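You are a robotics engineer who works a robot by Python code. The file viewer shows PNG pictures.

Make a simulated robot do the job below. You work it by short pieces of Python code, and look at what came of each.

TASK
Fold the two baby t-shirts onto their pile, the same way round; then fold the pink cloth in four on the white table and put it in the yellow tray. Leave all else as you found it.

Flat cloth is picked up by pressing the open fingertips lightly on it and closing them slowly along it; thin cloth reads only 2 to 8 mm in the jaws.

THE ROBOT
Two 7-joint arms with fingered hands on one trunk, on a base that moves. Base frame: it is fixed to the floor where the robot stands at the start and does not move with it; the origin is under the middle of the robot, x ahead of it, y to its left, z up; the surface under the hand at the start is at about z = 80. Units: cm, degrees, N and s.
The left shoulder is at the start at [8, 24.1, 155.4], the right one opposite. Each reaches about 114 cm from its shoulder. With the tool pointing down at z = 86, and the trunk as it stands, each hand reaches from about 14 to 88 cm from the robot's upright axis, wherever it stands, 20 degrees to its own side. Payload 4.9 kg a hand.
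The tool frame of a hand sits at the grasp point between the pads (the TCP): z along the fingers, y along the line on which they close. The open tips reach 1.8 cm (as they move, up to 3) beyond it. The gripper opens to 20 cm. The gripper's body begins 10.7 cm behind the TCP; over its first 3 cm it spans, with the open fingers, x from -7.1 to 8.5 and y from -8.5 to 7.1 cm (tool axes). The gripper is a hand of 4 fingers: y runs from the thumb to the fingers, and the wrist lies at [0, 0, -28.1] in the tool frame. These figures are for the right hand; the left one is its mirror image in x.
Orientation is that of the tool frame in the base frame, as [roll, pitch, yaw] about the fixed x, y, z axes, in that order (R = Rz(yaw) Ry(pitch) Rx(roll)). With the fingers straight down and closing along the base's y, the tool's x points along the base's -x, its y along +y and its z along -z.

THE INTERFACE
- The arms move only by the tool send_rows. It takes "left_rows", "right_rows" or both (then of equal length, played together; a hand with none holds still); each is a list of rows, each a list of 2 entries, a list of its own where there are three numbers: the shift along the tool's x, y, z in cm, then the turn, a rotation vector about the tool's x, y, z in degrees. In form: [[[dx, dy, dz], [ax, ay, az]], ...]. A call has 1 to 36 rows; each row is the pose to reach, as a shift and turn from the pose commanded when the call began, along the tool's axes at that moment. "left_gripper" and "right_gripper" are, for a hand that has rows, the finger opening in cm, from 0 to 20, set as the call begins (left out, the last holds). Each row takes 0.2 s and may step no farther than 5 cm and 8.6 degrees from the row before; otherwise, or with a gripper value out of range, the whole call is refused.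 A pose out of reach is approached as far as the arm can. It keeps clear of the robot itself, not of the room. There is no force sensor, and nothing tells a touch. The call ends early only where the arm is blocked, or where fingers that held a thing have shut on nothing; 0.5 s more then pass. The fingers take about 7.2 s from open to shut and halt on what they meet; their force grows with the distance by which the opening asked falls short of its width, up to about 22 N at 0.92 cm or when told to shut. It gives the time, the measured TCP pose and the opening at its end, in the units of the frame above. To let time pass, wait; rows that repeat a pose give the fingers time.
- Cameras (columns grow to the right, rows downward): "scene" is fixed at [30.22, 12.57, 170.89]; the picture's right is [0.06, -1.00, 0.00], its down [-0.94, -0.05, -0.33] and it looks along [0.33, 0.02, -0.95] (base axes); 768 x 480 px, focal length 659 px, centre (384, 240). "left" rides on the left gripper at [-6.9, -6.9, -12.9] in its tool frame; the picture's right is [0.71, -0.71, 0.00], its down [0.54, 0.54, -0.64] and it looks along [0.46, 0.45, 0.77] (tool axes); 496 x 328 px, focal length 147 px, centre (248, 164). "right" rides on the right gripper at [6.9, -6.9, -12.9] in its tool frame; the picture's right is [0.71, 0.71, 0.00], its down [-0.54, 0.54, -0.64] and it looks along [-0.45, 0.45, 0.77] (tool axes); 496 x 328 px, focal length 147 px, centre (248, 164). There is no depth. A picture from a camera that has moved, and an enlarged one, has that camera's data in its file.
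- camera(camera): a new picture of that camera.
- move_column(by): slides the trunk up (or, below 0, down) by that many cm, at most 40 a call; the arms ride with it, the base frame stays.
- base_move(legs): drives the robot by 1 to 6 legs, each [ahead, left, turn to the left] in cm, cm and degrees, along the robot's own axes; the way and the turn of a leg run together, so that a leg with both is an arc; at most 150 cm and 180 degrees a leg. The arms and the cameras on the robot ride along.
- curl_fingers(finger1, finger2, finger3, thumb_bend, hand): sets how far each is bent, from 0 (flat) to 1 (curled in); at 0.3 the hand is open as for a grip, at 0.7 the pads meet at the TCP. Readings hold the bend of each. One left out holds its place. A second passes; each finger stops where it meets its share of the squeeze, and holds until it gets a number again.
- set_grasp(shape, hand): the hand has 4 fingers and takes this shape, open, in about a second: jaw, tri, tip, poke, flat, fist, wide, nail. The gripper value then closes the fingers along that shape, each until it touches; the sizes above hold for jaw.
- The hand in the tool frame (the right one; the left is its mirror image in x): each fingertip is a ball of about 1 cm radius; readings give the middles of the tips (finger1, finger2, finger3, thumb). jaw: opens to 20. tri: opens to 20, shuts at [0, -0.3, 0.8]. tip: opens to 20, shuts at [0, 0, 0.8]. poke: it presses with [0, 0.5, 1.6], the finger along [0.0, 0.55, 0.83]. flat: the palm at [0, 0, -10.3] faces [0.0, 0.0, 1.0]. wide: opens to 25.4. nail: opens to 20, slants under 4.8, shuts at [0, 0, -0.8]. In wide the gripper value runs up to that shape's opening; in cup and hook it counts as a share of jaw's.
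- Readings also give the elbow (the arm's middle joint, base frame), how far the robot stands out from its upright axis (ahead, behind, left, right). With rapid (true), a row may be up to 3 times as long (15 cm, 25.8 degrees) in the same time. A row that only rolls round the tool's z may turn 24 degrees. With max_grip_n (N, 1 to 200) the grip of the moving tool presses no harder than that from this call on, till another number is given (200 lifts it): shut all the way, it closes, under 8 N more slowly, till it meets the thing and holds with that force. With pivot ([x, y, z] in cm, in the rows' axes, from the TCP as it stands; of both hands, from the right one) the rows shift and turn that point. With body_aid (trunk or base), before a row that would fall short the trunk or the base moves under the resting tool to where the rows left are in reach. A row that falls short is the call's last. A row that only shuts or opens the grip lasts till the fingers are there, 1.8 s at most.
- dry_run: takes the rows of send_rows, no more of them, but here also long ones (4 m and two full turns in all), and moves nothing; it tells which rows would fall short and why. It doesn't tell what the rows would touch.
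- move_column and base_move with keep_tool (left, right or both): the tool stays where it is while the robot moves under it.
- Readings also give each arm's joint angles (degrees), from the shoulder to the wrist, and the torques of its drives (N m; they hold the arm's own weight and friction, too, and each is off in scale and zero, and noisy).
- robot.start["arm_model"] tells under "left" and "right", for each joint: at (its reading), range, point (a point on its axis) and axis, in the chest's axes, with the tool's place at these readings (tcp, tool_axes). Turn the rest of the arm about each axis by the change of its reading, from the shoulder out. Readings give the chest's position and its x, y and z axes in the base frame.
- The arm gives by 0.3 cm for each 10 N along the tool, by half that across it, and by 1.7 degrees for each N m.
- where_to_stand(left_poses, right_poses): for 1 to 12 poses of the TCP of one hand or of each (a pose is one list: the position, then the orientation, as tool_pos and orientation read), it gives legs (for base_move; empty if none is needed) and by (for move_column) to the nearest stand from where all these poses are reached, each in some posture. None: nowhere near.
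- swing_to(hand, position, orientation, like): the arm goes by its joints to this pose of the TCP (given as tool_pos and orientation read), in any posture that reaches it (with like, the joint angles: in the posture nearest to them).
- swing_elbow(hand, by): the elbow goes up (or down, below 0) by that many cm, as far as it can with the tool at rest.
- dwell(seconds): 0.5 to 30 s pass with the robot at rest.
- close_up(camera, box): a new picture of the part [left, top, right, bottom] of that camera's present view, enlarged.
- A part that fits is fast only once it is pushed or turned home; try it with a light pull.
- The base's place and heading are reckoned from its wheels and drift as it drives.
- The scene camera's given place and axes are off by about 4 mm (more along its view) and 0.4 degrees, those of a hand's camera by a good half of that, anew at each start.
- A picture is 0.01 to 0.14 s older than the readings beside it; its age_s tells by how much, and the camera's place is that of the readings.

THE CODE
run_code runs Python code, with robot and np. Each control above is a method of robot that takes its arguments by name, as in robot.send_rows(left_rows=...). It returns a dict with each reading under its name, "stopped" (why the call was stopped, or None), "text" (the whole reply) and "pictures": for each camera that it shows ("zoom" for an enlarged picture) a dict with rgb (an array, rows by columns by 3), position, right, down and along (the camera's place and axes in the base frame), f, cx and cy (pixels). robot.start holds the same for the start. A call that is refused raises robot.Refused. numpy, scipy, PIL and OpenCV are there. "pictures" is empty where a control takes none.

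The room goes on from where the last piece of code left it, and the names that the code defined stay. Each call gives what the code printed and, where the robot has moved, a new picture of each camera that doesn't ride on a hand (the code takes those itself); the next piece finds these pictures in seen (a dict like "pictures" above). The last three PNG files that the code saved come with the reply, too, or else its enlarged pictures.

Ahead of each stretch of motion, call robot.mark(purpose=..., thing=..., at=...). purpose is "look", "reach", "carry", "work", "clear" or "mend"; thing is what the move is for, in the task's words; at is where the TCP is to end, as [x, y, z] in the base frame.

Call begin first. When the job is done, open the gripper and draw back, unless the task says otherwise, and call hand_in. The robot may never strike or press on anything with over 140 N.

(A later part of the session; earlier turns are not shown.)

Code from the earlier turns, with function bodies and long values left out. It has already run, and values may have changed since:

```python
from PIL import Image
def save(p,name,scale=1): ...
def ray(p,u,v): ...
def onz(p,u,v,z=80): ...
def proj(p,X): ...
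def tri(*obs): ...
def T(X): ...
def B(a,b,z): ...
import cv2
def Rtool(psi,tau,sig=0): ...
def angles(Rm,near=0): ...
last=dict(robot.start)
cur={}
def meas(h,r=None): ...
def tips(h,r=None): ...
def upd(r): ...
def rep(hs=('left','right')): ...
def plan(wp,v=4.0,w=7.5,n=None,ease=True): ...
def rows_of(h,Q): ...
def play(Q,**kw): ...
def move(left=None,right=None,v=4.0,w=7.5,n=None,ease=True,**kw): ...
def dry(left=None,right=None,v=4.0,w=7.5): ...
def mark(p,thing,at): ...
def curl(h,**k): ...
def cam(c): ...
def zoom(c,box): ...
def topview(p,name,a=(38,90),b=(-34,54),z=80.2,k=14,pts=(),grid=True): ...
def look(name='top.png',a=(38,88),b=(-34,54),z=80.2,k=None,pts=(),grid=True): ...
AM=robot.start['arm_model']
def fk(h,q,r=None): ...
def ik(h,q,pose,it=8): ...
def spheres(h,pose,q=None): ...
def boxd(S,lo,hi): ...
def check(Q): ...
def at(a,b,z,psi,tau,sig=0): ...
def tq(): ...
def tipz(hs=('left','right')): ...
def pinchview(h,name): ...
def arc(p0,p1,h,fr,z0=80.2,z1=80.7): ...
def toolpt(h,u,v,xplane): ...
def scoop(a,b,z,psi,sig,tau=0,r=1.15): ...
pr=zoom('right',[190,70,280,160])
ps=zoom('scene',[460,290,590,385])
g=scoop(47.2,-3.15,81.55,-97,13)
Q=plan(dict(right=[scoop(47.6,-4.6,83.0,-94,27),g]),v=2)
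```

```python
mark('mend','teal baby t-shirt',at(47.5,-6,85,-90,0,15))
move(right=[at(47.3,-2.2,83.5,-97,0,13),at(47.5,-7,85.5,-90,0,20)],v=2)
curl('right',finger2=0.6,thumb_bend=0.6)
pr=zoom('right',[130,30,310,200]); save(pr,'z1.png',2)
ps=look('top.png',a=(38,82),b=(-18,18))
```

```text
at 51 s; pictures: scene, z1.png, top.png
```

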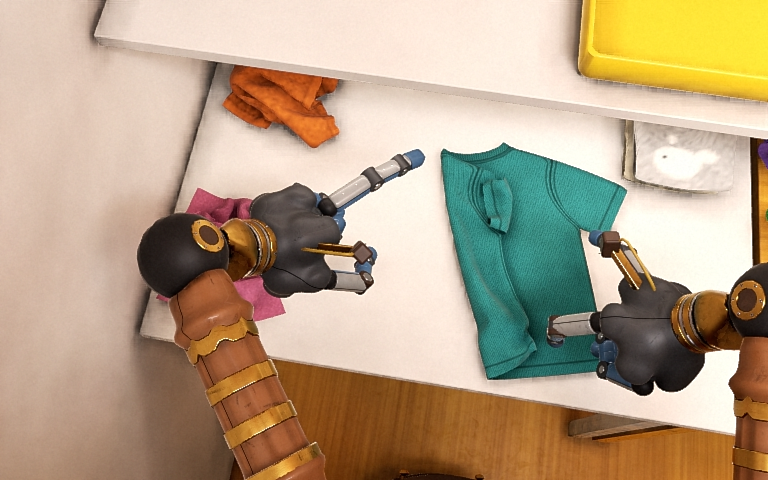

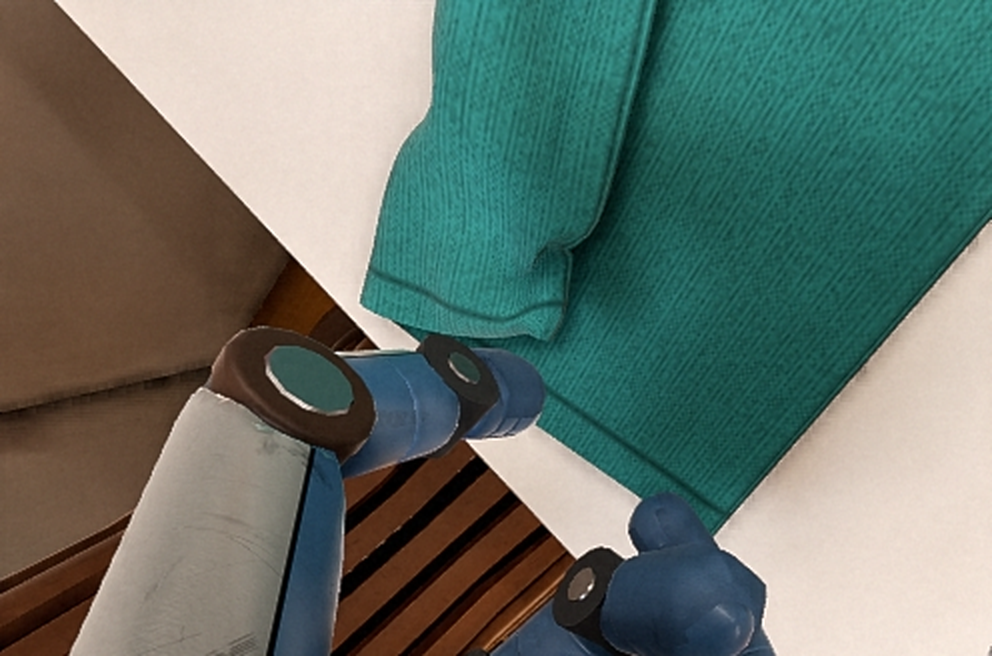

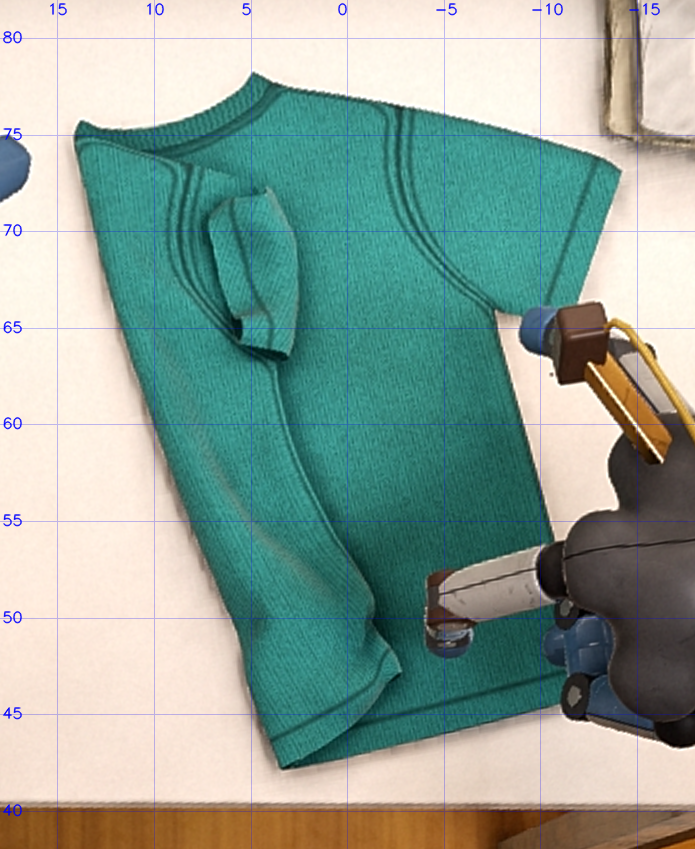

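```python
H=np.array([45.8,-12.3]); hd=13.2; e1=np.array([np.cos(np.radians(hd)),np.sin(np.radians(hd))]); e2=np.array([-e1[1],e1[0]])
def st(s,t): return H+s*e1+t*e2
mark('reach','teal baby t-shirt',at(*st(5.1,1.0),80.1,13,-48))
curl('right',finger2=0.69,thumb_bend=0.56); curl('left',finger1=0,finger2=0.69,thumb_bend=0.56)
wp=dict(left=[at(60,14,87,50,40),at(68,0,85,56,40),at(72.7,-8.7,81.6,58,40)],right=[at(48.5,-11,85,-55,-15,14),at(50,-12,83.5,-10,-40,3),at(*st(5.1,1.0),81.6,13,-48)])
Q=dry(**wp); check(Q)
```

```text
17 rows: every row is in reach
left fingertips at the last pose, as now bent (base frame): [[78.9, -21.7, 93.0], [72.5, -14.7, 82.5], [69.6, -14.6, 89.3], [68.7, -19.5, 82.6]]
right fingertips at the last pose, as now bent (base frame): [[48.1, -7.2, 94.3], [50.4, -15.0, 82.7], [49.6, -18.2, 88.9], [44.7, -15.8, 82.7]]
17 rows {'left shelf': (6.2, 16), 'left wall': (12.2, 0), 'left table(body)': (5.0, 16), 'left ik': (-0.0, 16), 'right shelf': (9.2, 16), 'right wall': (34.4, 1), 'right table(body)': (4.6, 16), 'right ik': (-0.0, 16), 'arms': (3.0, 11)}
   end q {'left': array([104., -41., -85.,  68.,  -7., -44.,  29.]), 'right': array([  30.,    1.,  -14.,   82.,   45., -102.,  -21.])} elbow {'left': array([ 19.,  -1., 121.]), 'right': array([ 15., -24., 111.])}
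at 54 s; pictures: scene
```

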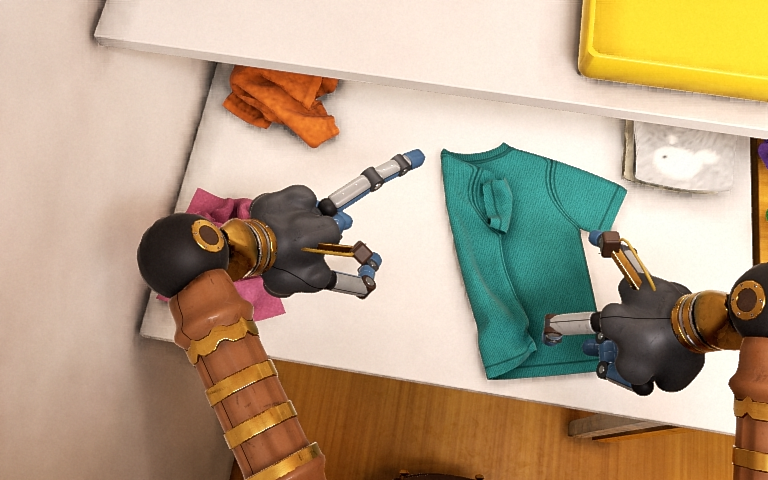

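```python
play(Q); rep()
def handtop(h,name,c,r=9,z=80.2):
    p=cam(h); t=tips(h)
    C=np.array([proj(p,B(c[0]+i*r,c[1]+j*r,z)) for i in(-1,1) for j in(-1,1)]); lo=np.clip(C.min(0),0,[400,260]); hi=np.clip(C.max(0),lo+40,[496,328])
    p=zoom(h,[*lo,*hi]); topview(p,name,a=(c[0]-r,c[0]+r),b=(c[1]-r,c[1]+r),z=z,k=30,pts=t[[1,3]]); return p
def side(names,out):
    ims=[Image.open(n) for n in names]; W=sum(i.width for i in ims); Hh=max(i.height for i in ims); o=Image.new('RGB',(W,Hh)); x=0
    for i in ims: o.paste(i,(x,0)); x+=i.width
    o.save(out)
import os
def both(out='hands.png',r=9,z=80.2):
    handtop('left','/tmp/hl.png',tips('left')[[1,3]].mean(0),r,z); handtop('right','/tmp/hr.png',tips('right')[[1,3]].mean(0),r,z); side(['/tmp/hl.png','/tmp/hr.png'],out)
both(); print(tips('left')[[1,3]],tips('right')[[1,3]])
```

```text
left pose [72.24 -8.37 83.31 58.16 39.8  -0.08] err [-0.03  0.05  0.1 ] w 13.26 bend [0.07, 0.69, 1.0, 0.56]
   wrist [ 56.94   1.09 104.9 ] elbow [ 18.8   -2.01 121.9 ] q [102.7, -42.1, -82.9, 69.2, -7.7, -44.2, 27.5]
right pose [ 50.58 -10.75  83.21  13.05 -48.    -0.13] err [-0.09 -0.01  0.07] w 13.32 bend [0.01, 0.69, 1.0, 0.56]
   wrist [ 55.25 -31.11 102.01] elbow [ 14.9  -24.02 110.8 ] q [30.1, 0.6, -14.5, 83.3, 44.7, -102.2, -20.4]
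t 57.7 stopped None
[[ 73.34  -7.49  82.62]
 [ 70.27 -12.47  82.62]] [[ 51.64  -9.84  82.67]
 [ 46.08 -11.14  82.73]]
at 58 s; pictures: scene, hl.png, hr.png, hands.png
```

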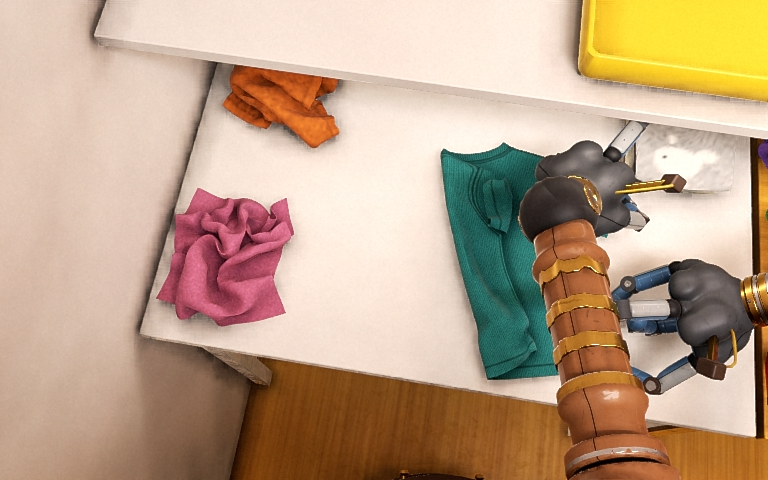

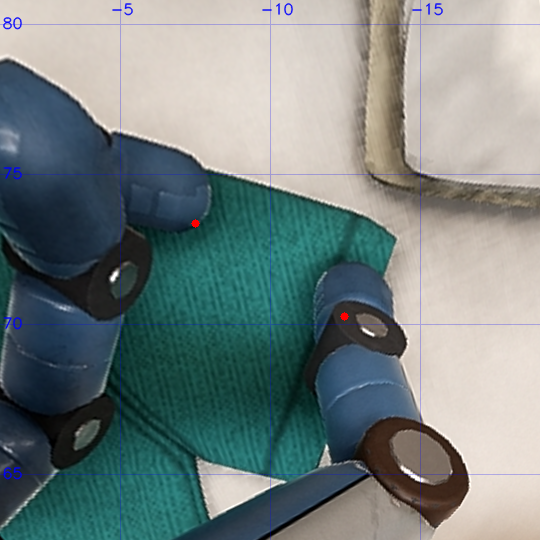

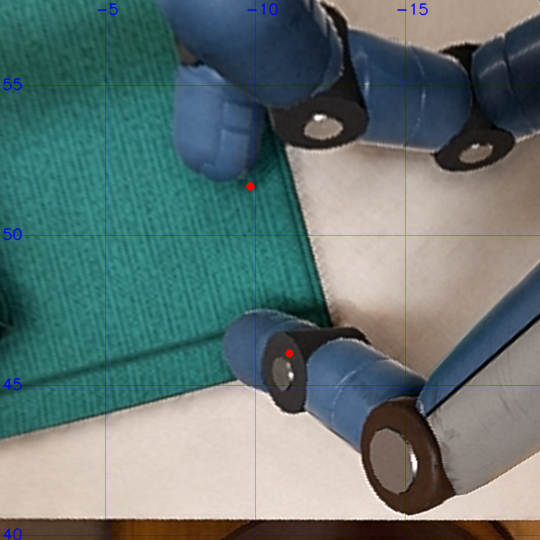

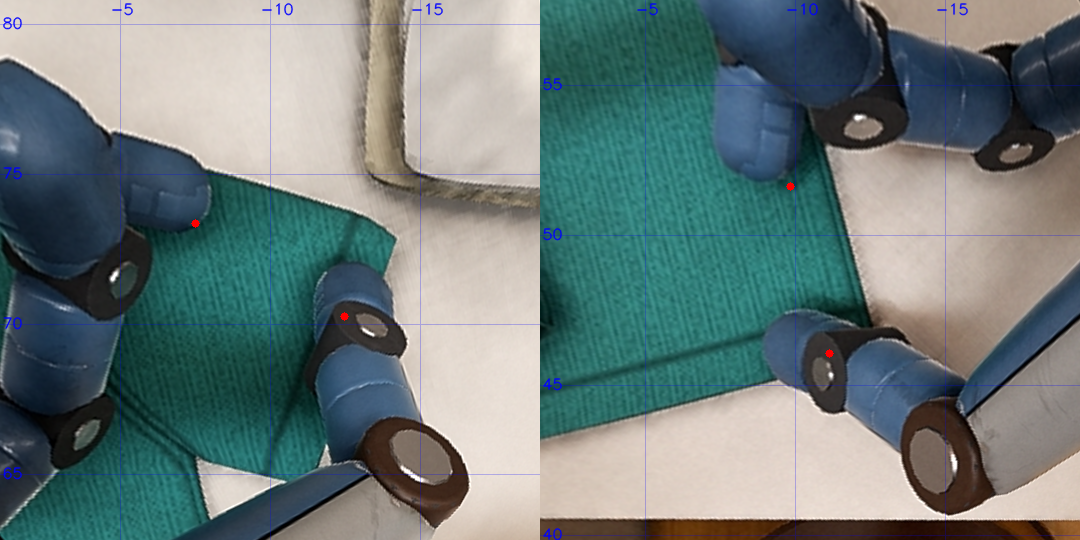

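```python
def topimg(p,a,b,z,k,pts=()):
    import io
    raw=topview(p,None,a,b,z,k,pts); im=raw.copy(); ov=im.copy()
    for aa in range(int(np.ceil(a[0]/5)*5),int(a[1])+1,5): cv2.line(ov,(0,int((a[1]-aa)*k)),(im.shape[1],int((a[1]-aa)*k)),(0,0,255),1)
    for bb in range(int(np.ceil(b[0]/5)*5),int(b[1])+1,5): cv2.line(ov,(int((b[1]-bb)*k),0),(int((b[1]-bb)*k),im.shape[0]),(0,0,255),1)
    im=cv2.addWeighted(ov,0.25,im,0.75,0)
    for aa in range(int(np.ceil(a[0]/5)*5),int(a[1])+1,5): cv2.putText(im,str(aa),(2,int((a[1]-aa)*k)+4),0,0.5,(0,0,255),1,cv2.LINE_AA)
    for bb in range(int(np.ceil(b[0]/5)*5),int(b[1])+1,5): cv2.putText(im,str(bb),(int((b[1]-bb)*k)-10,14),0,0.5,(0,0,255),1,cv2.LINE_AA)
    for q in pts: cv2.circle(im,(int((b[1]-q[1])*k),int((a[1]-q[0])*k)),4,(255,0,0),-1)
    return im
def handtop(h,c=None,r=9,z=80.2):
    p=cam(h); t=tips(h); c=t[[1,3]].mean(0) if c is None else c
    C=np.array([proj(p,B(c[0]+i*r,c[1]+j*r,z)) for i in(-1,1) for j in(-1,1)]); lo=np.clip(C.min(0),0,[400,260]); hi=np.clip(C.max(0),lo+40,[496,328])
    p=zoom(h,[*lo,*hi]); return topimg(p,(c[0]-r,c[0]+r),(c[1]-r,c[1]+r),z,250/r,t[[1,3]])
def hcat(ims,out):
    Hh=max(i.shape[0] for i in ims); Image.fromarray(np.hstack([np.pad(i,((0,Hh-i.shape[0]),(0,4),(0,0))) for i in ims])).save(out)
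def both(out='hands.png',r=9,z=80.2): hcat([handtop('left',None,r,z),handtop('right',None,r,z)],out)
def pinches(hs=('left','right'),out='pinch.png'): hcat([zoom(h,[180,80,350,205] if h=='left' else [146,80,316,205])['rgb'] for h in hs],out)
def cams(out='cams.png',s=1.4): hcat([cv2.resize(cam(h)['rgb'],None,fx=s,fy=s,interpolation=cv2.INTER_CUBIC) for h in('left','right')],out)
def shut(h):
    curl(h,finger2=0.72,thumb_bend=0.72)
    t=tips(h); g=np.linalg.norm(t[1]-t[3])-2
    print(h,'gap',g.round(2),last[h+'_bend'],np.array(last[h+'_fingertips'])[[1,3]].tolist()); return g
def wake(h): pass
move(left=[at(72.7,-8.7,80.1,58,40)],right=[at(*st(5.15,0.7),80.1,13,-48)],v=0.6); tipz()
shut('left'); shut('right'); tipz(); pinches()
```

```text
left tip bottoms [80.43 80.31] dz 0.26 dang [ 0.1 -0.1  0. ] gap 3.78 [0.07, 0.69, 1.0, 0.56]
   right tip bottoms [80.24 80.28] dz 0.14 dang [ 0.1 -0.2 -0.1] gap 3.59 [0.01, 0.69, 1.0, 0.56]
left gap 0.8 [0.07, 0.72, 1.0, 0.7] [[-0.05, 0.62, 0.49], [-0.01, -2.09, 1.18]]
right gap 0.18 [0.01, 0.72, 1.0, 0.7] [[-0.02, 0.62, 0.53], [0.04, -1.51, 0.98]]
   left tip bottoms [80.84 80.41] dz 0.48 dang [-0.1  0.2  0.5] gap 0.7 [0.07, 0.72, 1.0, 0.7]
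   right tip bottoms [80.54 80.29] dz 0.27 dang [ 0.1 -0.3  0.3] gap 0.18 [0.01, 0.72, 1.0, 0.7]
at 62 s; pictures: scene, pinch.png
```

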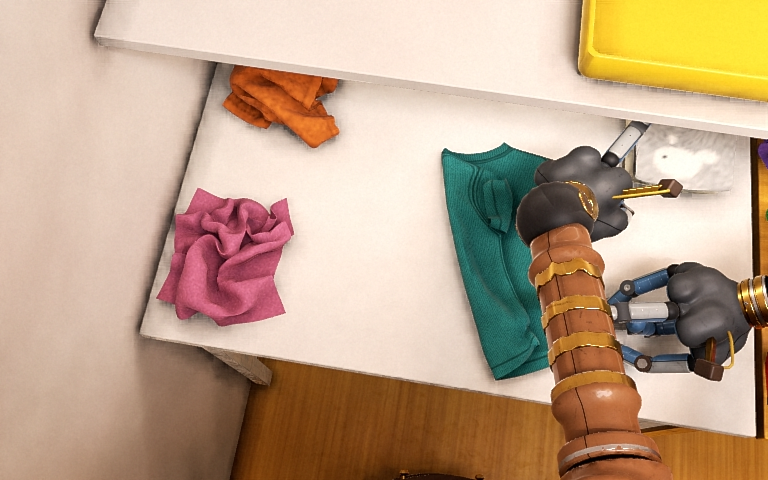

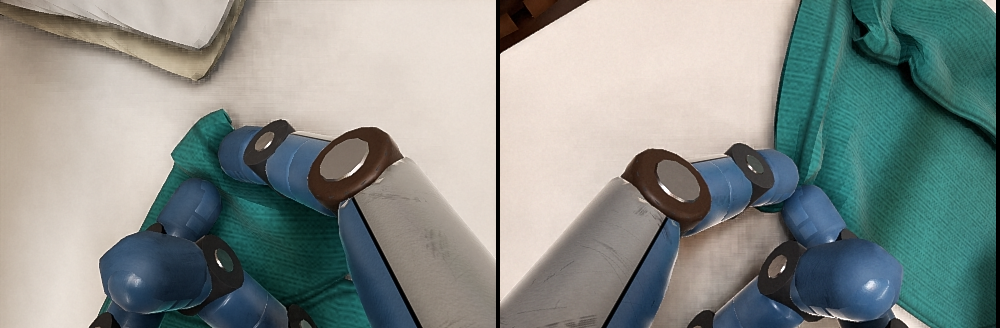

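```python
Lw=[at(72.6,-8.6,81.2,58,40),at(*st(26.7,0.0),84.3,58,39,6),at(*st(26.7,5.2),86,58,37,14),at(*st(26.7,9.8),84.8,58,35,23),at(*st(26.7,12.4),82.9,58,33,30)]
Rw=[at(*st(5.1,0.9),80.9,13,-45),at(*st(5,2.6),82.4,13,-33),at(*st(4.8,5.4),83.1,13,-16),at(*st(4.6,7.7),82.7,13,0),at(*st(4.5,9.2),81.9,13,11)]
Q=plan(dict(left=Lw,right=Rw),v=1.6,w=5); check(Q)
mark('work','teal baby t-shirt',Lw[-1])
play(Q); tipz(); cams()
```

```text
15 rows {'left shelf': (1.7, 11), 'left wall': (15.3, 0), 'left table(body)': (4.1, 0), 'left ik': (-21.3, 14), 'right shelf': (7.9, 3), 'right wall': (36.7, 0), 'right table(body)': (1.0, 14), 'right ik': (-0.0, 14), 'arms': (1.5, 14)}
   end q {'left': array([107., -41., -77.,  73.,  -2., -90.,  23.]), 'right': array([   8.,   -1.,  -37.,   97.,  -11., -101.,   21.])} elbow {'left': array([ 20.,  -0., 121.]), 'right': array([ 13., -21., 111.])}
   left tip bottoms [86.07 86.07] dz 3.09 dang [ -0.1   4.  -16.4] gap 0.38 [0.07, 0.72, 1.0, 0.7]
   right tip bottoms [83.17 83.42] dz 1.29 dang [ -0.1 -23.5  -0.2] gap -0.32 [0.01, 0.7, 1.0, 0.71]
at 64 s; pictures: scene, cams.png
```

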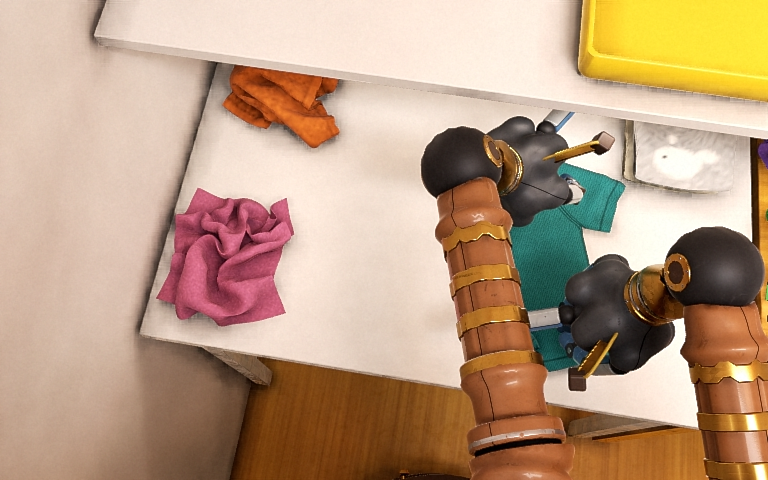

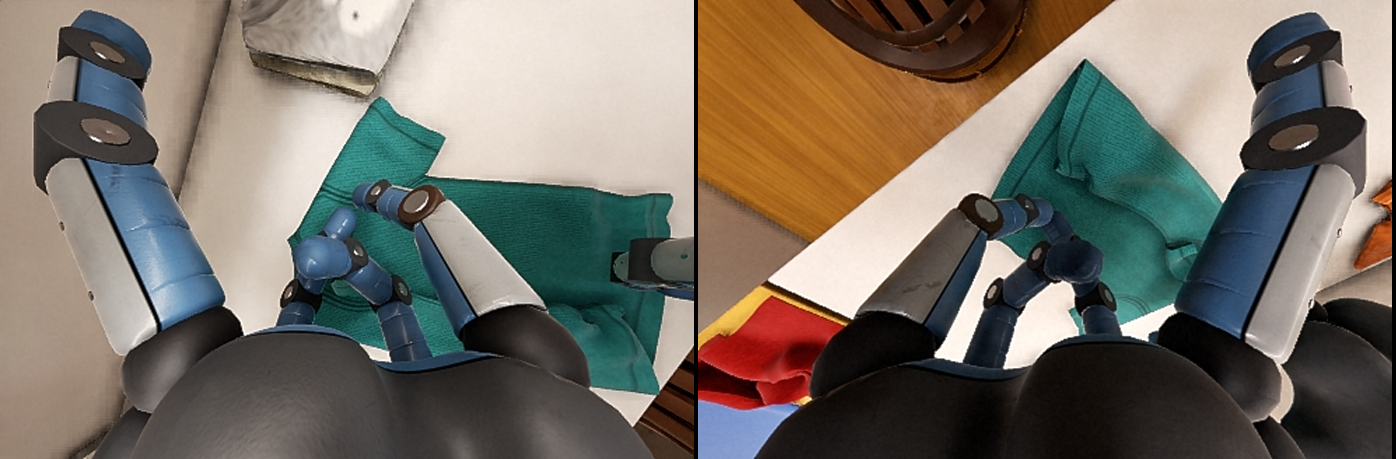

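```python
print(last['text'][:900])
for h in cur: cur[h]=meas(h)
rep(); print(last['left_fingertips'],last['right_fingertips'])
pl=cam('left'); pr=cam('right')
hcat([topimg(pl,(38,82),(-20,18),80.2,17),topimg(pr,(38,82),(-20,18),80.2,17)],'top.png')
```

```text
time: 64.4
left_tool_pos: [69.65, -8.38, 87.57]
left_orientation: [-163.1, 35.8, 152.2]
left_width: 12.7
left_shape: fingers
left_bend: [0.07, 0.72, 1.0, 0.7]
left_fingertips: [[-13.87, 0.04, -0.98], [-0.05, 0.62, 0.49], [-2.59, 0.04, -5.76], [0.02, -1.67, 1.14]]
left_joint angles: [106.3, -33.5, -91.3, 80.5, 4.2, -68.8, 36.9]
left_joint torques: [-0.13, -19.15, -8.07, 11.14, 1.38, 0.35, 0.12]
left_elbow: [18.9, 1.5, 118.2]
left hand out of reach, approached as far as the arm can: row 9 (row 9: joint 1 at its end (1 is at the shoulder); short by 1.6 cm and 3.0 degrees)
right_tool_pos: [48.26, -10.51, 84.98]
right_orientation: [179.8, -12.5, 97.1]
right_width: 12.6
right_shape: fingers
right_bend: [0.01, 0.7, 1.0, 0.71]
right_fingertips: [[14.07, -0.02, -1.08], [-0.02, 1.03, 0.83], [2.5, -0.02, -5.72], [-0.03, -0.63, 0.56]]
right_joint angles: [17.8, -6.1, -25.8, 104.0, 9.9, -97.8, 2.1]
r
left pose [70.14 -1.3  87.57 57.92 37.01 13.64] err [0. 0. 0.] w 12.7 bend [0.07, 0.72, 1.0, 0.7]
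   wrist [ 58.62  12.17 109.38] elbow [ 18.65   3.4  118.2 ] q [106.3, -33.5, -91.3, 80.5, 4.2, -68.8, 36.9]
right pose [ 49.08  -5.58  84.98  12.86 -12.5   -0.2 ] err [0. 0. 0.] w 12.6 bend [0.01, 0.7, 1.0, 0.71]
   wrist [ 50.34 -11.53 112.41] elbow [  9.68 -21.13 110.5 ] q [17.8, -6.1, -25.8, 104.0, 9.9, -97.8, 2.1]
t 64.4 stopped None
[[-13.87, 0.04, -0.98], [-0.05, 0.62, 0.49], [-2.59, 0.04, -5.76], [0.02, -1.67, 1.14]] [[14.07, -0.02, -1.08], [-0.02, 1.03, 0.83], [2.5, -0.02, -5.72], [-0.03, -0.63, 0.56]]
at 64 s; pictures: top.png
```

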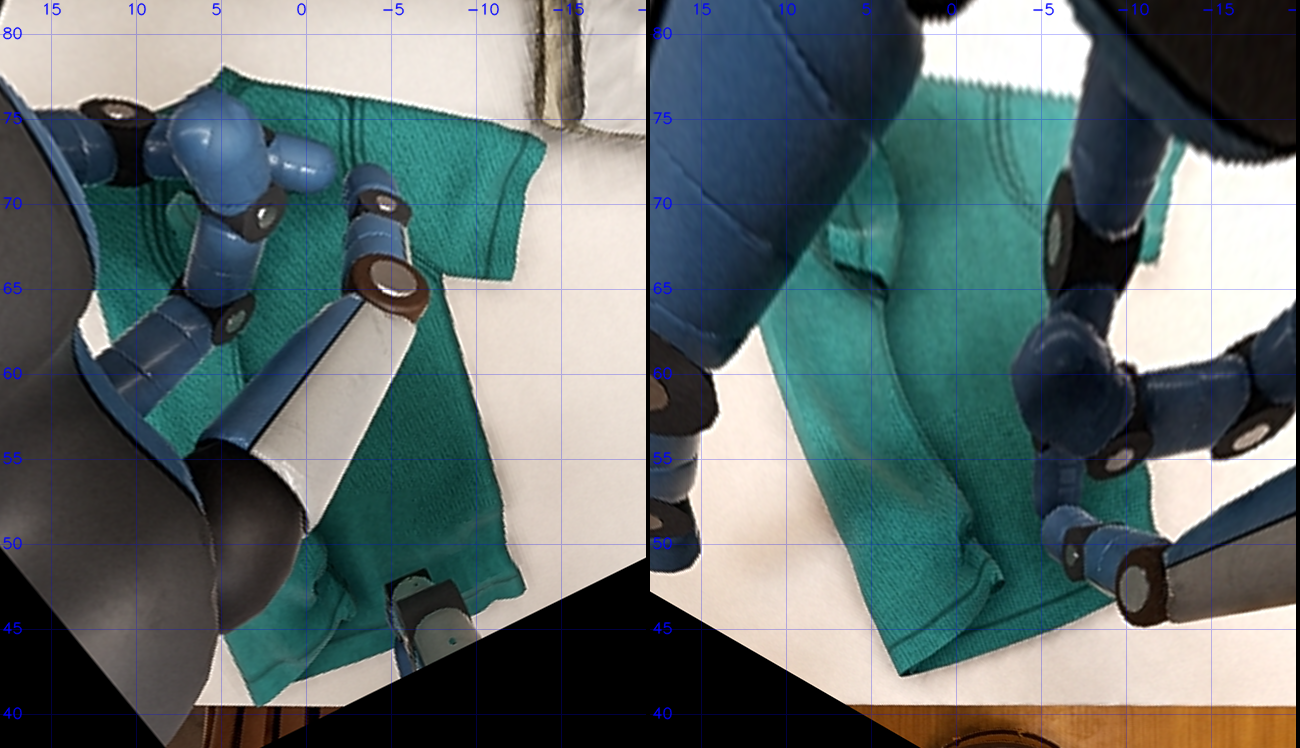

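```python
def manifold(h,pose=None,q=None,steps=60,d=3.0):
    pose=cur[h] if pose is None else pose; q0=np.array(last[h+'_joint angles'] if q is None else q,float); out=[]
    for sg in(-1,1):
        q=q0.copy(); prev=None; L=[]
        for i in range(steps):
            p,Rm,pts,ax=fk(h,q); J=np.vstack([np.cross(ax,p-pts).T,30*ax.T]); n=np.linalg.svd(J)[2][-1]
            n=n*(np.sign(n@prev) if prev is not None else sg*np.sign(n[0])); prev=n
            q,e=ik(h,q+n*d,pose); 
            if e>0.5: break
            L.append((q.copy(),fk(h,q)[2][3]))
        out=L[::-1] if sg<0 else out+[(q0,fk(h,q0)[2][3])]+L
    return out
for q,e in manifold('left')[::6]: print(q.round(0),e.round(0))
```

```text
[107. -38. -86.  80.   1. -69.  32.] [ 20.   1. 120.]
[107. -38. -86.  80.   1. -69.  32.] [ 20.   1. 120.]
[107. -38. -86.  80.   1. -69.  32.] [ 20.   1. 120.]
[107. -38. -86.  80.   1. -69.  32.] [ 20.   1. 120.]
[107. -38. -86.  80.   1. -69.  32.] [ 20.   1. 120.]
[107. -38. -86.  80.   1. -69.  32.] [ 20.   1. 120.]
[107. -38. -86.  80.   1. -69.  32.] [ 20.   1. 120.]
[107. -38. -86.  80.   1. -69.  32.] [ 20.   1. 120.]
[107. -38. -86.  80.   1. -69.  32.] [ 20.   1. 120.]
[107. -38. -86.  80.   1. -69.  32.] [ 20.   1. 120.]
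[106. -34. -91.  80.   4. -69.  37.] [ 19.   3. 118.]
[107. -32. -93.  80.   5. -68.  38.] [ 19.   4. 118.]
[107. -32. -93.  80.   5. -68.  38.] [ 19.   4. 118.]
[107. -32. -93.  80.   5. -68.  38.] [ 19.   4. 118.]
[107. -32. -93.  80.   5. -68.  38.] [ 19.   4. 118.]
[107. -32. -93.  80.   5. -68.  38.] [ 19.   4. 118.]
[107. -32. -93.  80.   5. -68.  38.] [ 19.   4. 118.]
[107. -32. -93.  80.   5. -68.  38.] [ 19.   4. 118.]
[107. -32. -93.  80.   5. -68.  38.] [ 19.   4. 118.]
[107. -32. -93.  80.   5. -68.  38.] [ 19.   4. 118.]
[107. -32. -93.  80.   5. -68.  38.] [ 19.   4. 118.]
at 64 s; pictures: none, as the robot has not moved
```

```python
def jointpath(h,q1,n=20):
    q0=np.array(last[h+'_joint angles']); o='right' if h=='left' else 'left'; So=spheres(o,cur[o],last[o+'_joint angles']); res=[]
    for f in np.linspace(0,1,n):
        q=q0+(q1-q0)*f; p,Rm,pts,_=fk(h,q); pose=np.r_[p,angles(Rm,cur[h][3])]; S=spheres(h,pose,q)
        D=np.linalg.norm(S[:,None,:3]-So[None,:,:3],axis=2)-S[:,None,3]-So[None,:,3]
        res.append((*p,boxd(S,(65.5,-60,111),(100,60,113.2)).min(),(52.5-S[:,1]-S[:,3]).min(),boxd(S,(40.4,-32.5,70),(97,52,80.1)).min(),D.min()))
    return np.array(res)
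for goal in [at(70,-5,85,58,40),at(62,2,88,58,40)]:
  for seed in [(0,20,-30,70,13,-50,0),(30,0,-40,75,10,-60,20),(-20,20,0,70,10,-60,-10)]:
    q,e=ik('left',seed,goal,60); r=jointpath('left',q)
    print(goal[:3],q.round(0),round(e,2),'elbow',fk('left',q)[2][3].round(0),'min shelf,wall,table,arm',r[:,3:].min(0),'mid',r[10,:3])
```

```text
[69.56 -4.73 86.61] [-15.  10. -15.  81.   9. -51.  80.] 0.0 elbow [ 17.  22. 112.] min shelf,wall,table,arm [ 2.92 22.49 -3.57 -2.42] mid [49.27  7.22 69.49]
[69.56 -4.73 86.61] [ 13.  13. -52.  81.  11. -50.  90.] 0.0 elbow [ 19.  26. 113.] min shelf,wall,table,arm [ 2.92 20.76 -1.3  -1.56] mid [53.88  3.37 72.85]
[69.56 -4.73 86.61] [-38.   9.  12.  81.   8. -51.  75.] 0.01 elbow [ 16.  19. 112.] min shelf,wall,table,arm [ 2.92 22.48 -3.6  -2.3 ] mid [46.91 11.86 67.55]
[61.56  2.27 89.61] [ -5.  -4. -17. 100.  11. -58.  71.] 0.01 elbow [  6.  24. 111.] min shelf,wall,table,arm [ 2.92 22.58 -1.3  -3.1 ] mid [49.87  3.33 75.92]
[61.56  2.27 89.61] [ 29.  -6. -48. 100.  10. -59.  67.] 0.0 elbow [  6.  21. 111.] min shelf,wall,table,arm [ 2.92 23.16 -1.   -2.77] mid [56.16  1.13 80.45]
[61.56  2.27 89.61] [-34.  -4.  10. 100.  11. -58.  74.] 0.01 elbow [  7.  25. 111.] min shelf,wall,table,arm [ 2.92 21.85 -1.3  -2.9 ] mid [45.03  6.45 72.64]
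at 64 s; pictures: none, as the robot has not moved
```

```python
def follow(h,Q,q=None):
    q=np.array(last[h+'_joint angles'] if q is None else q,float)
    for p in Q: q,e=ik(h,q,p)
    return q,e
for goal in [at(62,2,88,58,40),at(56,6,88,58,40),at(52,8,89,58,40)]:
    Q=plan(dict(left=[goal]))['left']; q,e=follow('left',Q); print(goal[:3],q.round(0),round(e,2))
    M=manifold('left',goal,q,steps=70); prev=None
    for q,el in M[::6]:
        if prev is None or np.abs(q-prev).max()>2: print('   ',q.round(0),el.round(0))
        prev=q
```

```text
[61.56  2.27 89.61] [ 72. -26. -69. 100.   5. -62.  40.] 0.0
    [-78.  -6.  50. 100.  12. -57.  79.] [  8.  28. 111.]
    [-65.  -5.  38. 100.  11. -57.  77.] [  7.  27. 111.]
    [-52.  -4.  26. 100.  11. -58.  75.] [  7.  26. 111.]
    [-38.  -4.  14. 100.  11. -58.  74.] [  7.  25. 111.]
    [-25.  -4.   2. 100.  11. -58.  73.] [  7.  24. 111.]
    [-12.  -4. -10. 100.  11. -58.  72.] [  7.  24. 111.]
    [  1.  -4. -23. 100.  11. -58.  71.] [  6.  23. 111.]
    [ 14.  -5. -35. 100.  10. -58.  70.] [  6.  22. 111.]
    [ 27.  -6. -47. 100.  10. -59.  68.] [  6.  21. 111.]
    [ 41.  -8. -58. 100.  10. -59.  64.] [  5.  20. 111.]
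    [ 55. -12. -67. 100.   9. -60.  58.] [  5.  16. 111.]
    [ 66. -20. -70. 100.   7. -61.  48.] [  5.  10. 113.]
    [ 75. -30. -68. 100.   4. -62.  36.] [  6.   4. 116.]
    [ 82. -39. -65. 100.   1. -63.  23.] [  8.  -2. 120.]
    [ 89. -48. -60. 100.  -1. -63.  10.] [ 12.  -7. 124.]
    [ 96. -57. -55. 100.  -4. -62.  -2.] [ 16. -10. 129.]
    [103. -66. -49. 100.  -7. -61. -15.] [ 21. -12. 134.]
[55.56  6.27 89.61] [ 61. -30. -53. 109.   9. -65.  32.] 0.0
    [-96. -27.  51. 109.  12. -52. 103.] [  9.  43. 114.]
    [-83. -21.  46. 109.  13. -53.  93.] [  6.  39. 113.]
    [-70. -17.  38. 109.  13. -55.  86.] [  3.  35. 112.]
    [-56. -15.  28. 109.  13. -56.  80.] [  2.  32. 111.]
    [-42. -13.  18. 109.  13. -57.  75.] [  1.  30. 111.]
    [-29. -13.   7. 109.  13. -58.  71.] [  0.  27. 111.]
    [-15. -13.  -4. 109.  13. -58.  68.] [ -0.  25. 111.]
    [ -1. -13. -15. 109.  13. -59.  64.] [ -1.  23. 111.]
    [ 13. -14. -26. 109.  13. -60.  60.] [ -1.  21. 111.]
    [ 27. -17. -36. 109.  12. -61.  55.] [ -1.  18. 112.]
    [ 40. -20. -44. 109.  12. -62.  48.] [ -1.  14. 112.]
    [ 53. -26. -50. 109.  10. -64.  39.] [ -0.   8. 114.]
    [ 65. -33. -53. 109.   9. -65.  28.] [  1.   3. 117.]
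    [ 75. -41. -53. 109.   6. -67.  16.] [  4.  -3. 120.]
    [ 84. -50. -51. 109.   4. -68.   4.] [  9.  -8. 125.]
    [ 93. -58. -48. 109.   1. -68.  -9.] [ 14. -11. 129.]
    [102. -66. -43. 109.  -2. -68. -21.] [ 20. -12. 134.]
    [104. -67. -42. 109.  -3. -68. -24.] [ 21. -12. 135.]
[51.56  8.27 90.61] [ 57. -34. -45. 115.  12. -67.  27.] 0.0
    [-99. -37.  46. 115.   9. -50. 117.] [ 10.  49. 118.]
    [-87. -31.  43. 115.  11. -52. 105.] [  5.  45. 115.]
    [-75. -26.  37. 115.  12. -53.  95.] [  2.  41. 114.]
    [-61. -22.  30. 115.  13. -55.  86.] [ -0.  37. 113.]
    [-48. -20.  21. 115.  14. -56.  79.] [ -2.  34. 112.]
    [-34. -19.  11. 115.  14. -58.  73.] [ -3.  30. 112.]
    [-20. -18.   1. 115.  14. -59.  68.] [ -4.  27. 112.]
    [ -6. -18.  -9. 115.  14. -60.  63.] [ -5.  24. 112.]
    [  8. -20. -19. 115.  14. -61.  57.] [ -5.  21. 112.]
    [ 22. -22. -28. 115.  14. -63.  51.] [ -5.  17. 113.]
    [ 36. -25. -36. 115.  13. -64.  43.] [ -5.  12. 114.]
    [ 49. -30. -42. 115.  12. -66.  34.] [ -4.   7. 115.]
    [ 61. -37. -45. 115.  11. -68.  24.] [ -1.   1. 118.]
    [ 72. -44. -46. 115.   9. -70.  12.] [  2.  -4. 121.]
    [ 82. -52. -45. 115.   6. -72.  -0.] [  7.  -9. 125.]
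    [ 92. -60. -43. 115.   3. -73. -13.] [ 13. -12. 130.]
    [100. -66. -40. 115.   1. -73. -24.] [ 19. -13. 134.]
at 64 s; pictures: none, as the robot has not moved
```

```python
def play(Q,**kw):
    n=len(next(iter(Q.values())))
    for i in range(0,n,36):
        a={h+'_rows':rows_of(h,Q[h][i:i+36]) for h in Q}
        r=upd(robot.send_rows(**a,**(kw if i==0 else {})))
        for h in Q: cur[h]=Q[h][i:i+36][-1].copy()
        odd=[l for l in r['text'].split('\n') if not any(l.startswith(k+':') for k in r.keys()) and l.strip()]
        if odd: print('NOTE',odd)
        bad=r['stopped'] or any('out of reach' in l or 'short' in l for l in odd) or any(np.linalg.norm(meas(h)[:3]-cur[h][:3])>1.5 for h in Q)
        if bad:
            print('STOPPED',r['stopped'])
            for h in Q: cur[h]=meas(h)
            raise RuntimeError('move ended short')
    return r
_check=check
def check(Q,quiet=True):
    n=len(next(iter(Q.values()))); q={h:last[h+'_joint angles'] for h in cur}; out={}
    def m(k,v,i):
        if k not in out or v<out[k][0]: out[k]=(round(float(v),1),i)
    for i in range(n):
        S={}
        for h in cur:
            p=Q[h][i] if h in Q else cur[h]
            q[h],e=ik(h,q[h],p); S[h]=spheres(h,p,q[h])
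            if h in Q:
                m(h[0]+' shelf',boxd(S[h],(65.5,-80,111),(100,60,113.2)).min(),i); m(h[0]+' wall',min((52.5-S[h][:,1]-S[h][:,3]).min(),(97-S[h][:,0]-S[h][:,3]).min()),i)
                m(h[0]+' table',np.delete(boxd(S[h],(40.4,-32.5,70),(97,52,80.1)),[9,13]).min(),i); m(h[0]+' ik',-e,i)
                rg=np.array(AM[h]['range']); m(h[0]+' lim',np.minimum(q[h]-rg[:,0],rg[:,1]-q[h]).min(),i)
        D=np.linalg.norm(S['left'][:,None,:3]-S['right'][None,:,:3],axis=2)-S['left'][:,None,3]-S['right'][None,:,3]; m('arms',D.min(),i)
    lim={'shelf':1.0,'wall':1.5,'table':0.0,'ik':-0.3,'arms':0.8,'lim':-1}
    ok=all(v[0]>=lim[k.split()[-1]] for k,v in out.items())
    show={k:v for k,v in out.items() if not quiet or v[0]<lim[k.split()[-1]]+(3 if not k.endswith('ik') else 0.2) or (k.endswith('lim') and v[0]<6)}
    print(n,'rows','OK' if ok else 'BAD',show, '' if quiet and ok else {h:q[h].round(0).tolist() for h in Q})
    return ok
def go(left=None,right=None,v=4.0,w=7.5,n=None,ease=True,force=False,**kw):
    wp={h:p for h,p in(('left',left),('right',right)) if p is not None}
    Q=plan(wp,v,w,n,ease)
    if not check(Q) and not force: raise RuntimeError('check failed')
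    return play(Q,**kw)
mark('mend','teal baby t-shirt',at(62,2,88,58,40))
go(left=[at(62,2,88,58,40)],right=[at(51,-11,83,13,-48)])
r=upd(robot.swing_elbow(hand='left',by=-8)); rep()
curl('right',finger2=0.6,thumb_bend=0.6); curl('left',finger2=0.63,thumb_bend=0.57)
look('top.png',a=(38,82),b=(-20,18))
```

```text
7 rows OK {'l shelf': (3.4, 0), 'l lim': (1.9, 0), 'arms': (3.4, 5)} 
left pose [61.52  2.28 89.57 58.22 40.2  -0.38] err [-0.04  0.01 -0.04] w 12.7 bend [0.07, 0.72, 1.0, 0.7]
   wrist [ 46.03  11.71 111.03] elbow [  5.18  20.23 110.8 ] q [34.0, -7.4, -51.8, 100.8, 9.3, -58.5, 65.8]
right pose [ 51.14 -11.64  84.54  13.07 -48.     0.07] err [ 0.   -0.06  0.  ] w 12.61 bend [0.01, 0.7, 1.0, 0.71]
   wrist [ 55.88 -31.98 103.34] elbow [ 15.44 -24.36 110.9 ] q [29.4, 1.4, -13.0, 84.1, 44.9, -104.1, -19.7]
t 68.8 stopped None
at 71 s; pictures: scene, top.png
```

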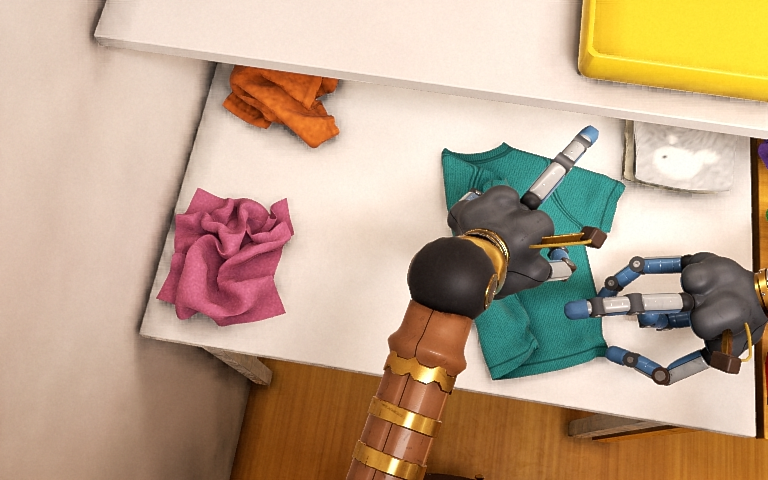

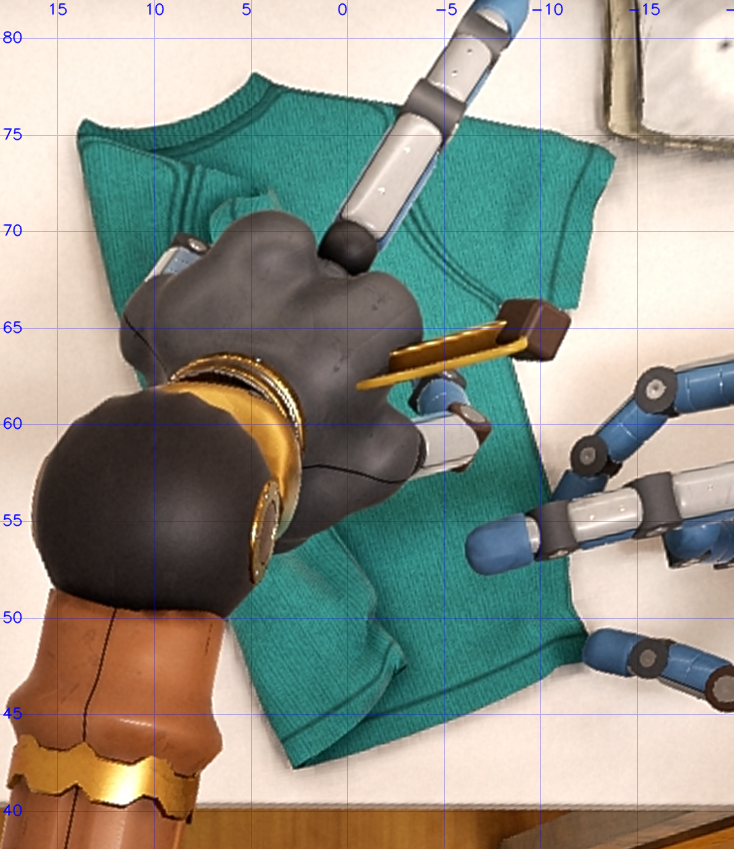

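```python
H=np.array([47.4,-12.7]); hd=14; e1=np.array([np.cos(np.radians(hd)),np.sin(np.radians(hd))]); e2=np.array([-e1[1],e1[0]])
mark('reach','teal baby t-shirt',at(72.6,-8.5,80.1,58,40))
go(left=[at(70,-5.5,84.5,58,40),at(72.6,-8.5,81.2,58,40)],right=[at(*st(4.2,1.2),82.2,14,-48),at(*st(4.2,1.4),81.2,14,-48)],v=3)
both(); print(tips('left')[[1,3]],tips('right')[[1,3]])
```

```text
8 rows OK {'arms': (3.2, 1)} 
[[ 74.14  -6.25  82.23]
 [ 70.55 -12.31  82.1 ]] [[ 54.38  -9.54  82.09]
 [ 47.77 -11.23  82.08]]
at 73 s; pictures: scene, hands.png
```

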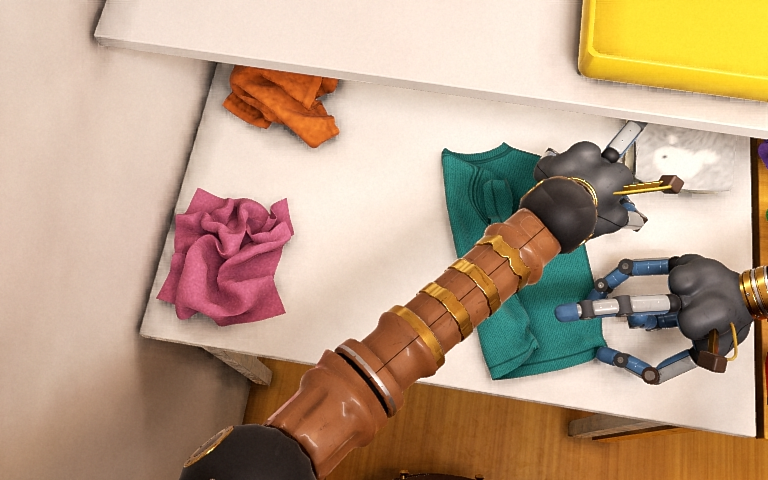

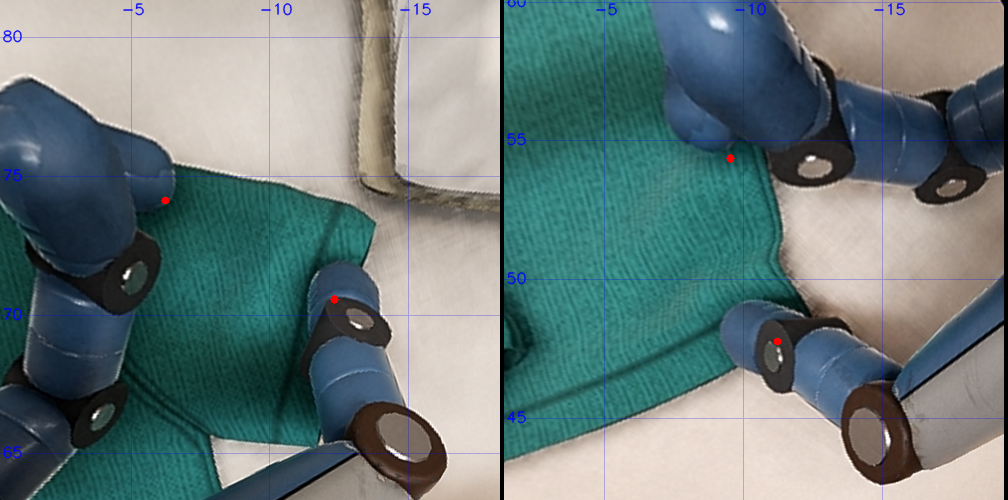

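```python
def gap(h): t=tips(h); return float(np.linalg.norm(t[1]-t[3])-2)
def pinch(hs,ease=0.35):
    for h in hs: shut(h)
    move(**{h:[cur[h]+[0,0,ease,0,0,0]] for h in hs},n=1)
    for h in hs:
        f=np.array(last[h+'_fingertips'])
        if gap(h)>0.3 or abs(f[1,2]-f[3,2])>0.3: shut(h)
    tipz(hs)
move(left=[at(72.6,-8.4,80.15,58,40)],right=[at(*st(4.2,1.8),80.1,14,-48)],v=0.6); tipz()
pinch(['left','right']); pinches()
```

```text
left tip bottoms [80.24 80.26] dz 0.07 dang [ 0.2  0.3 -0.3] gap 5.26 [0.07, 0.63, 1.0, 0.56]
   right tip bottoms [80.25 80.12] dz 0.07 dang [ 0.1 -0.2  0.1] gap 4.84 [0.01, 0.6, 1.0, 0.6]
left gap 0.24 [0.07, 0.71, 1.0, 0.7] [[0.1, 0.57, 0.56], [-0.01, -1.62, 1.01]]
right gap 0.23 [0.01, 0.66, 1.0, 0.77] [[0.2, 1.78, 1.03], [0.0, -0.4, 0.62]]
right gap 0.24 [0.01, 0.67, 1.0, 0.7] [[0.12, 1.49, 1.08], [-0.01, -0.7, 0.65]]
   left tip bottoms [80.42 80.57] dz -0.06 dang [ 0.2  0.2 -0.4] gap 0.12 [0.07, 0.68, 1.0, 0.71]
   right tip bottoms [80.32 80.52] dz -0.03 dang [ 0.  -0.1  0.1] gap 0.24 [0.01, 0.67, 1.0, 0.7]
at 79 s; pictures: scene, pinch.png
```

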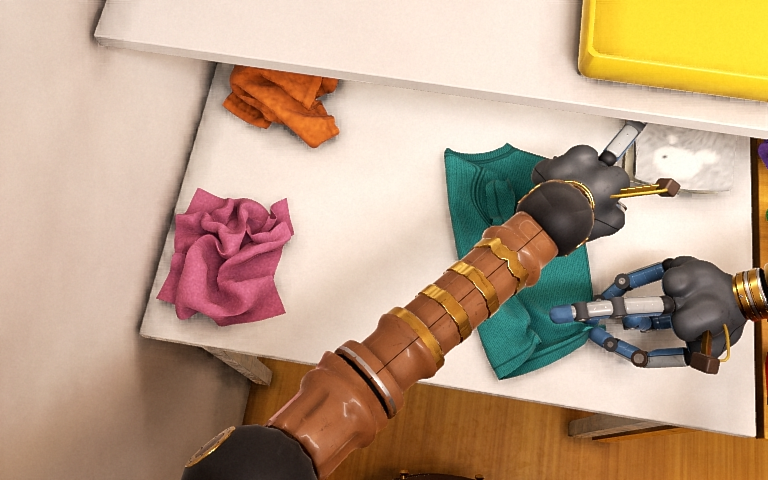

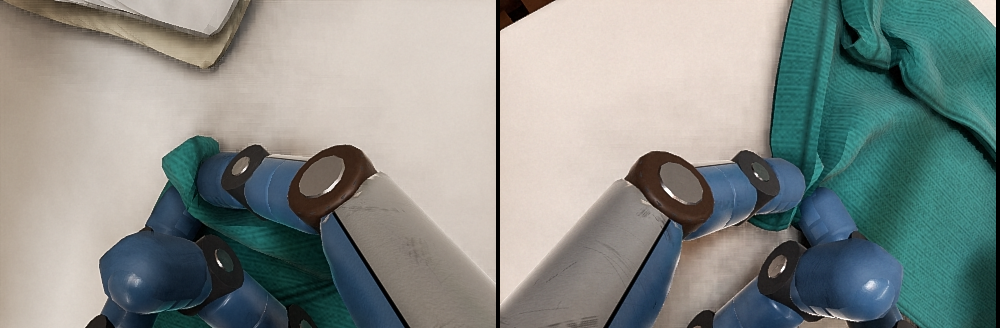

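```python
Lw=[at(72.4,-8.2,81.4,58,40),at(*st(25.2,0.0),84.3,58,40,5),at(*st(25.2,5.2),86,58,39,11),at(*st(25.2,9.8),84.8,58,38,18),at(*st(25.2,12.2),82.9,58,37,24)]
Rw=[at(*st(4.2,1.9),81.1,14,-45),at(*st(4.1,3.2),82.3,14,-33),at(*st(4.0,5.7),82.9,14,-16),at(*st(3.8,7.9),82.6,14,0),at(*st(3.7,9.4),81.9,14,11)]
mark('work','teal baby t-shirt',Lw[-1])
go(left=Lw,right=Rw,v=1.6,w=5); tipz(); cams()
```

```text
14 rows OK {'l shelf': (3.8, 10), 'r table': (1.0, 13)} 
   left tip bottoms [82.43 83.4 ] dz 0.04 dang [-0.1  0.3 -0. ] gap 0.09 [0.07, 0.68, 1.0, 0.7]
   right tip bottoms [81.65 81.99] dz -0.07 dang [-0.   0.1  0.1] gap 0.14 [0.01, 0.67, 1.0, 0.7]
at 83 s; pictures: scene, cams.png
```

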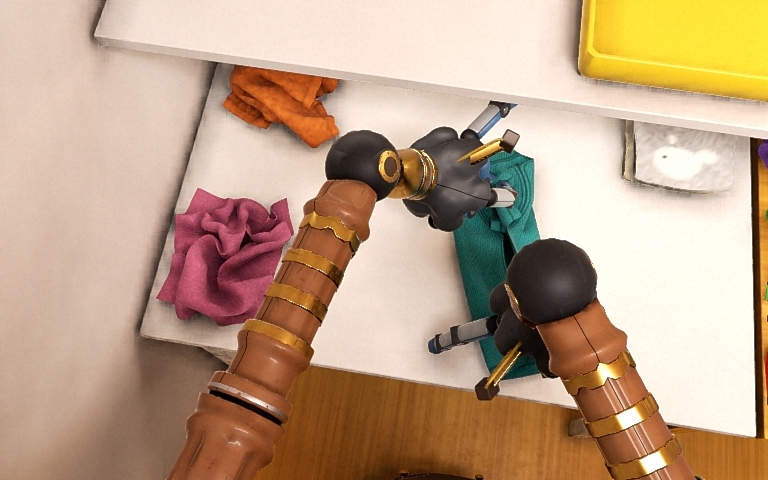

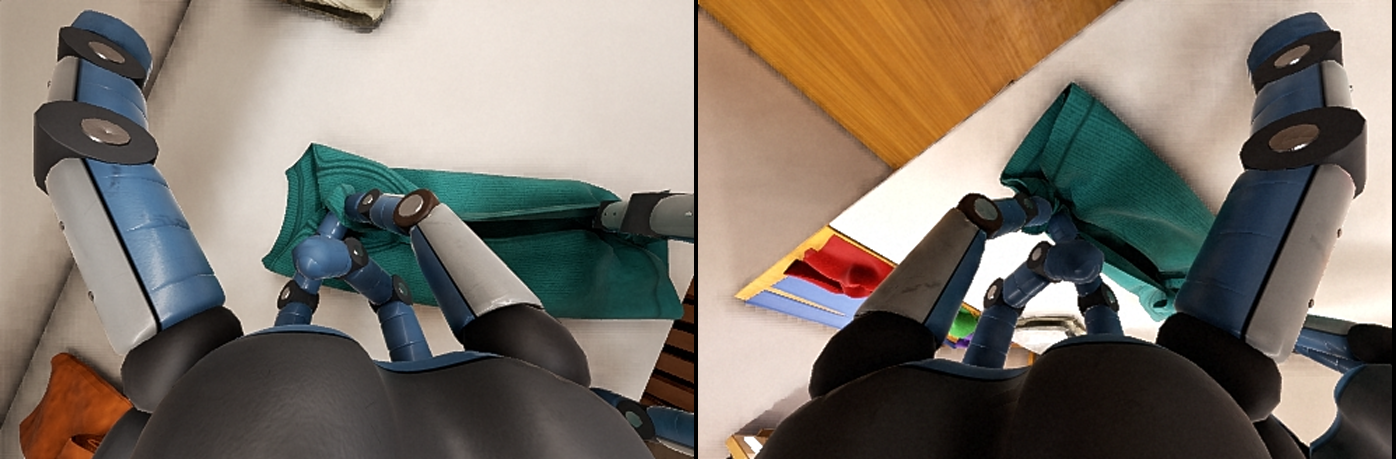

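```python
pl=zoom('left',[170,70,496,260]); pr=zoom('right',[190,40,360,240])
ps=look(None,a=(38,82),b=(-14,20))
hcat([topimg(ps,(38,82),(-10,16),80.6,17),topimg(pl,(38,82),(-10,16),80.6,17,tips('left')[[1,3]]),topimg(pr,(38,82),(-10,16),80.6,17,tips('right')[[1,3]])],'top.png')
save(zoom('right',[190,50,320,170]),'r.png',1.6)
```

```text
at 83 s; pictures: top.png, r.png
```

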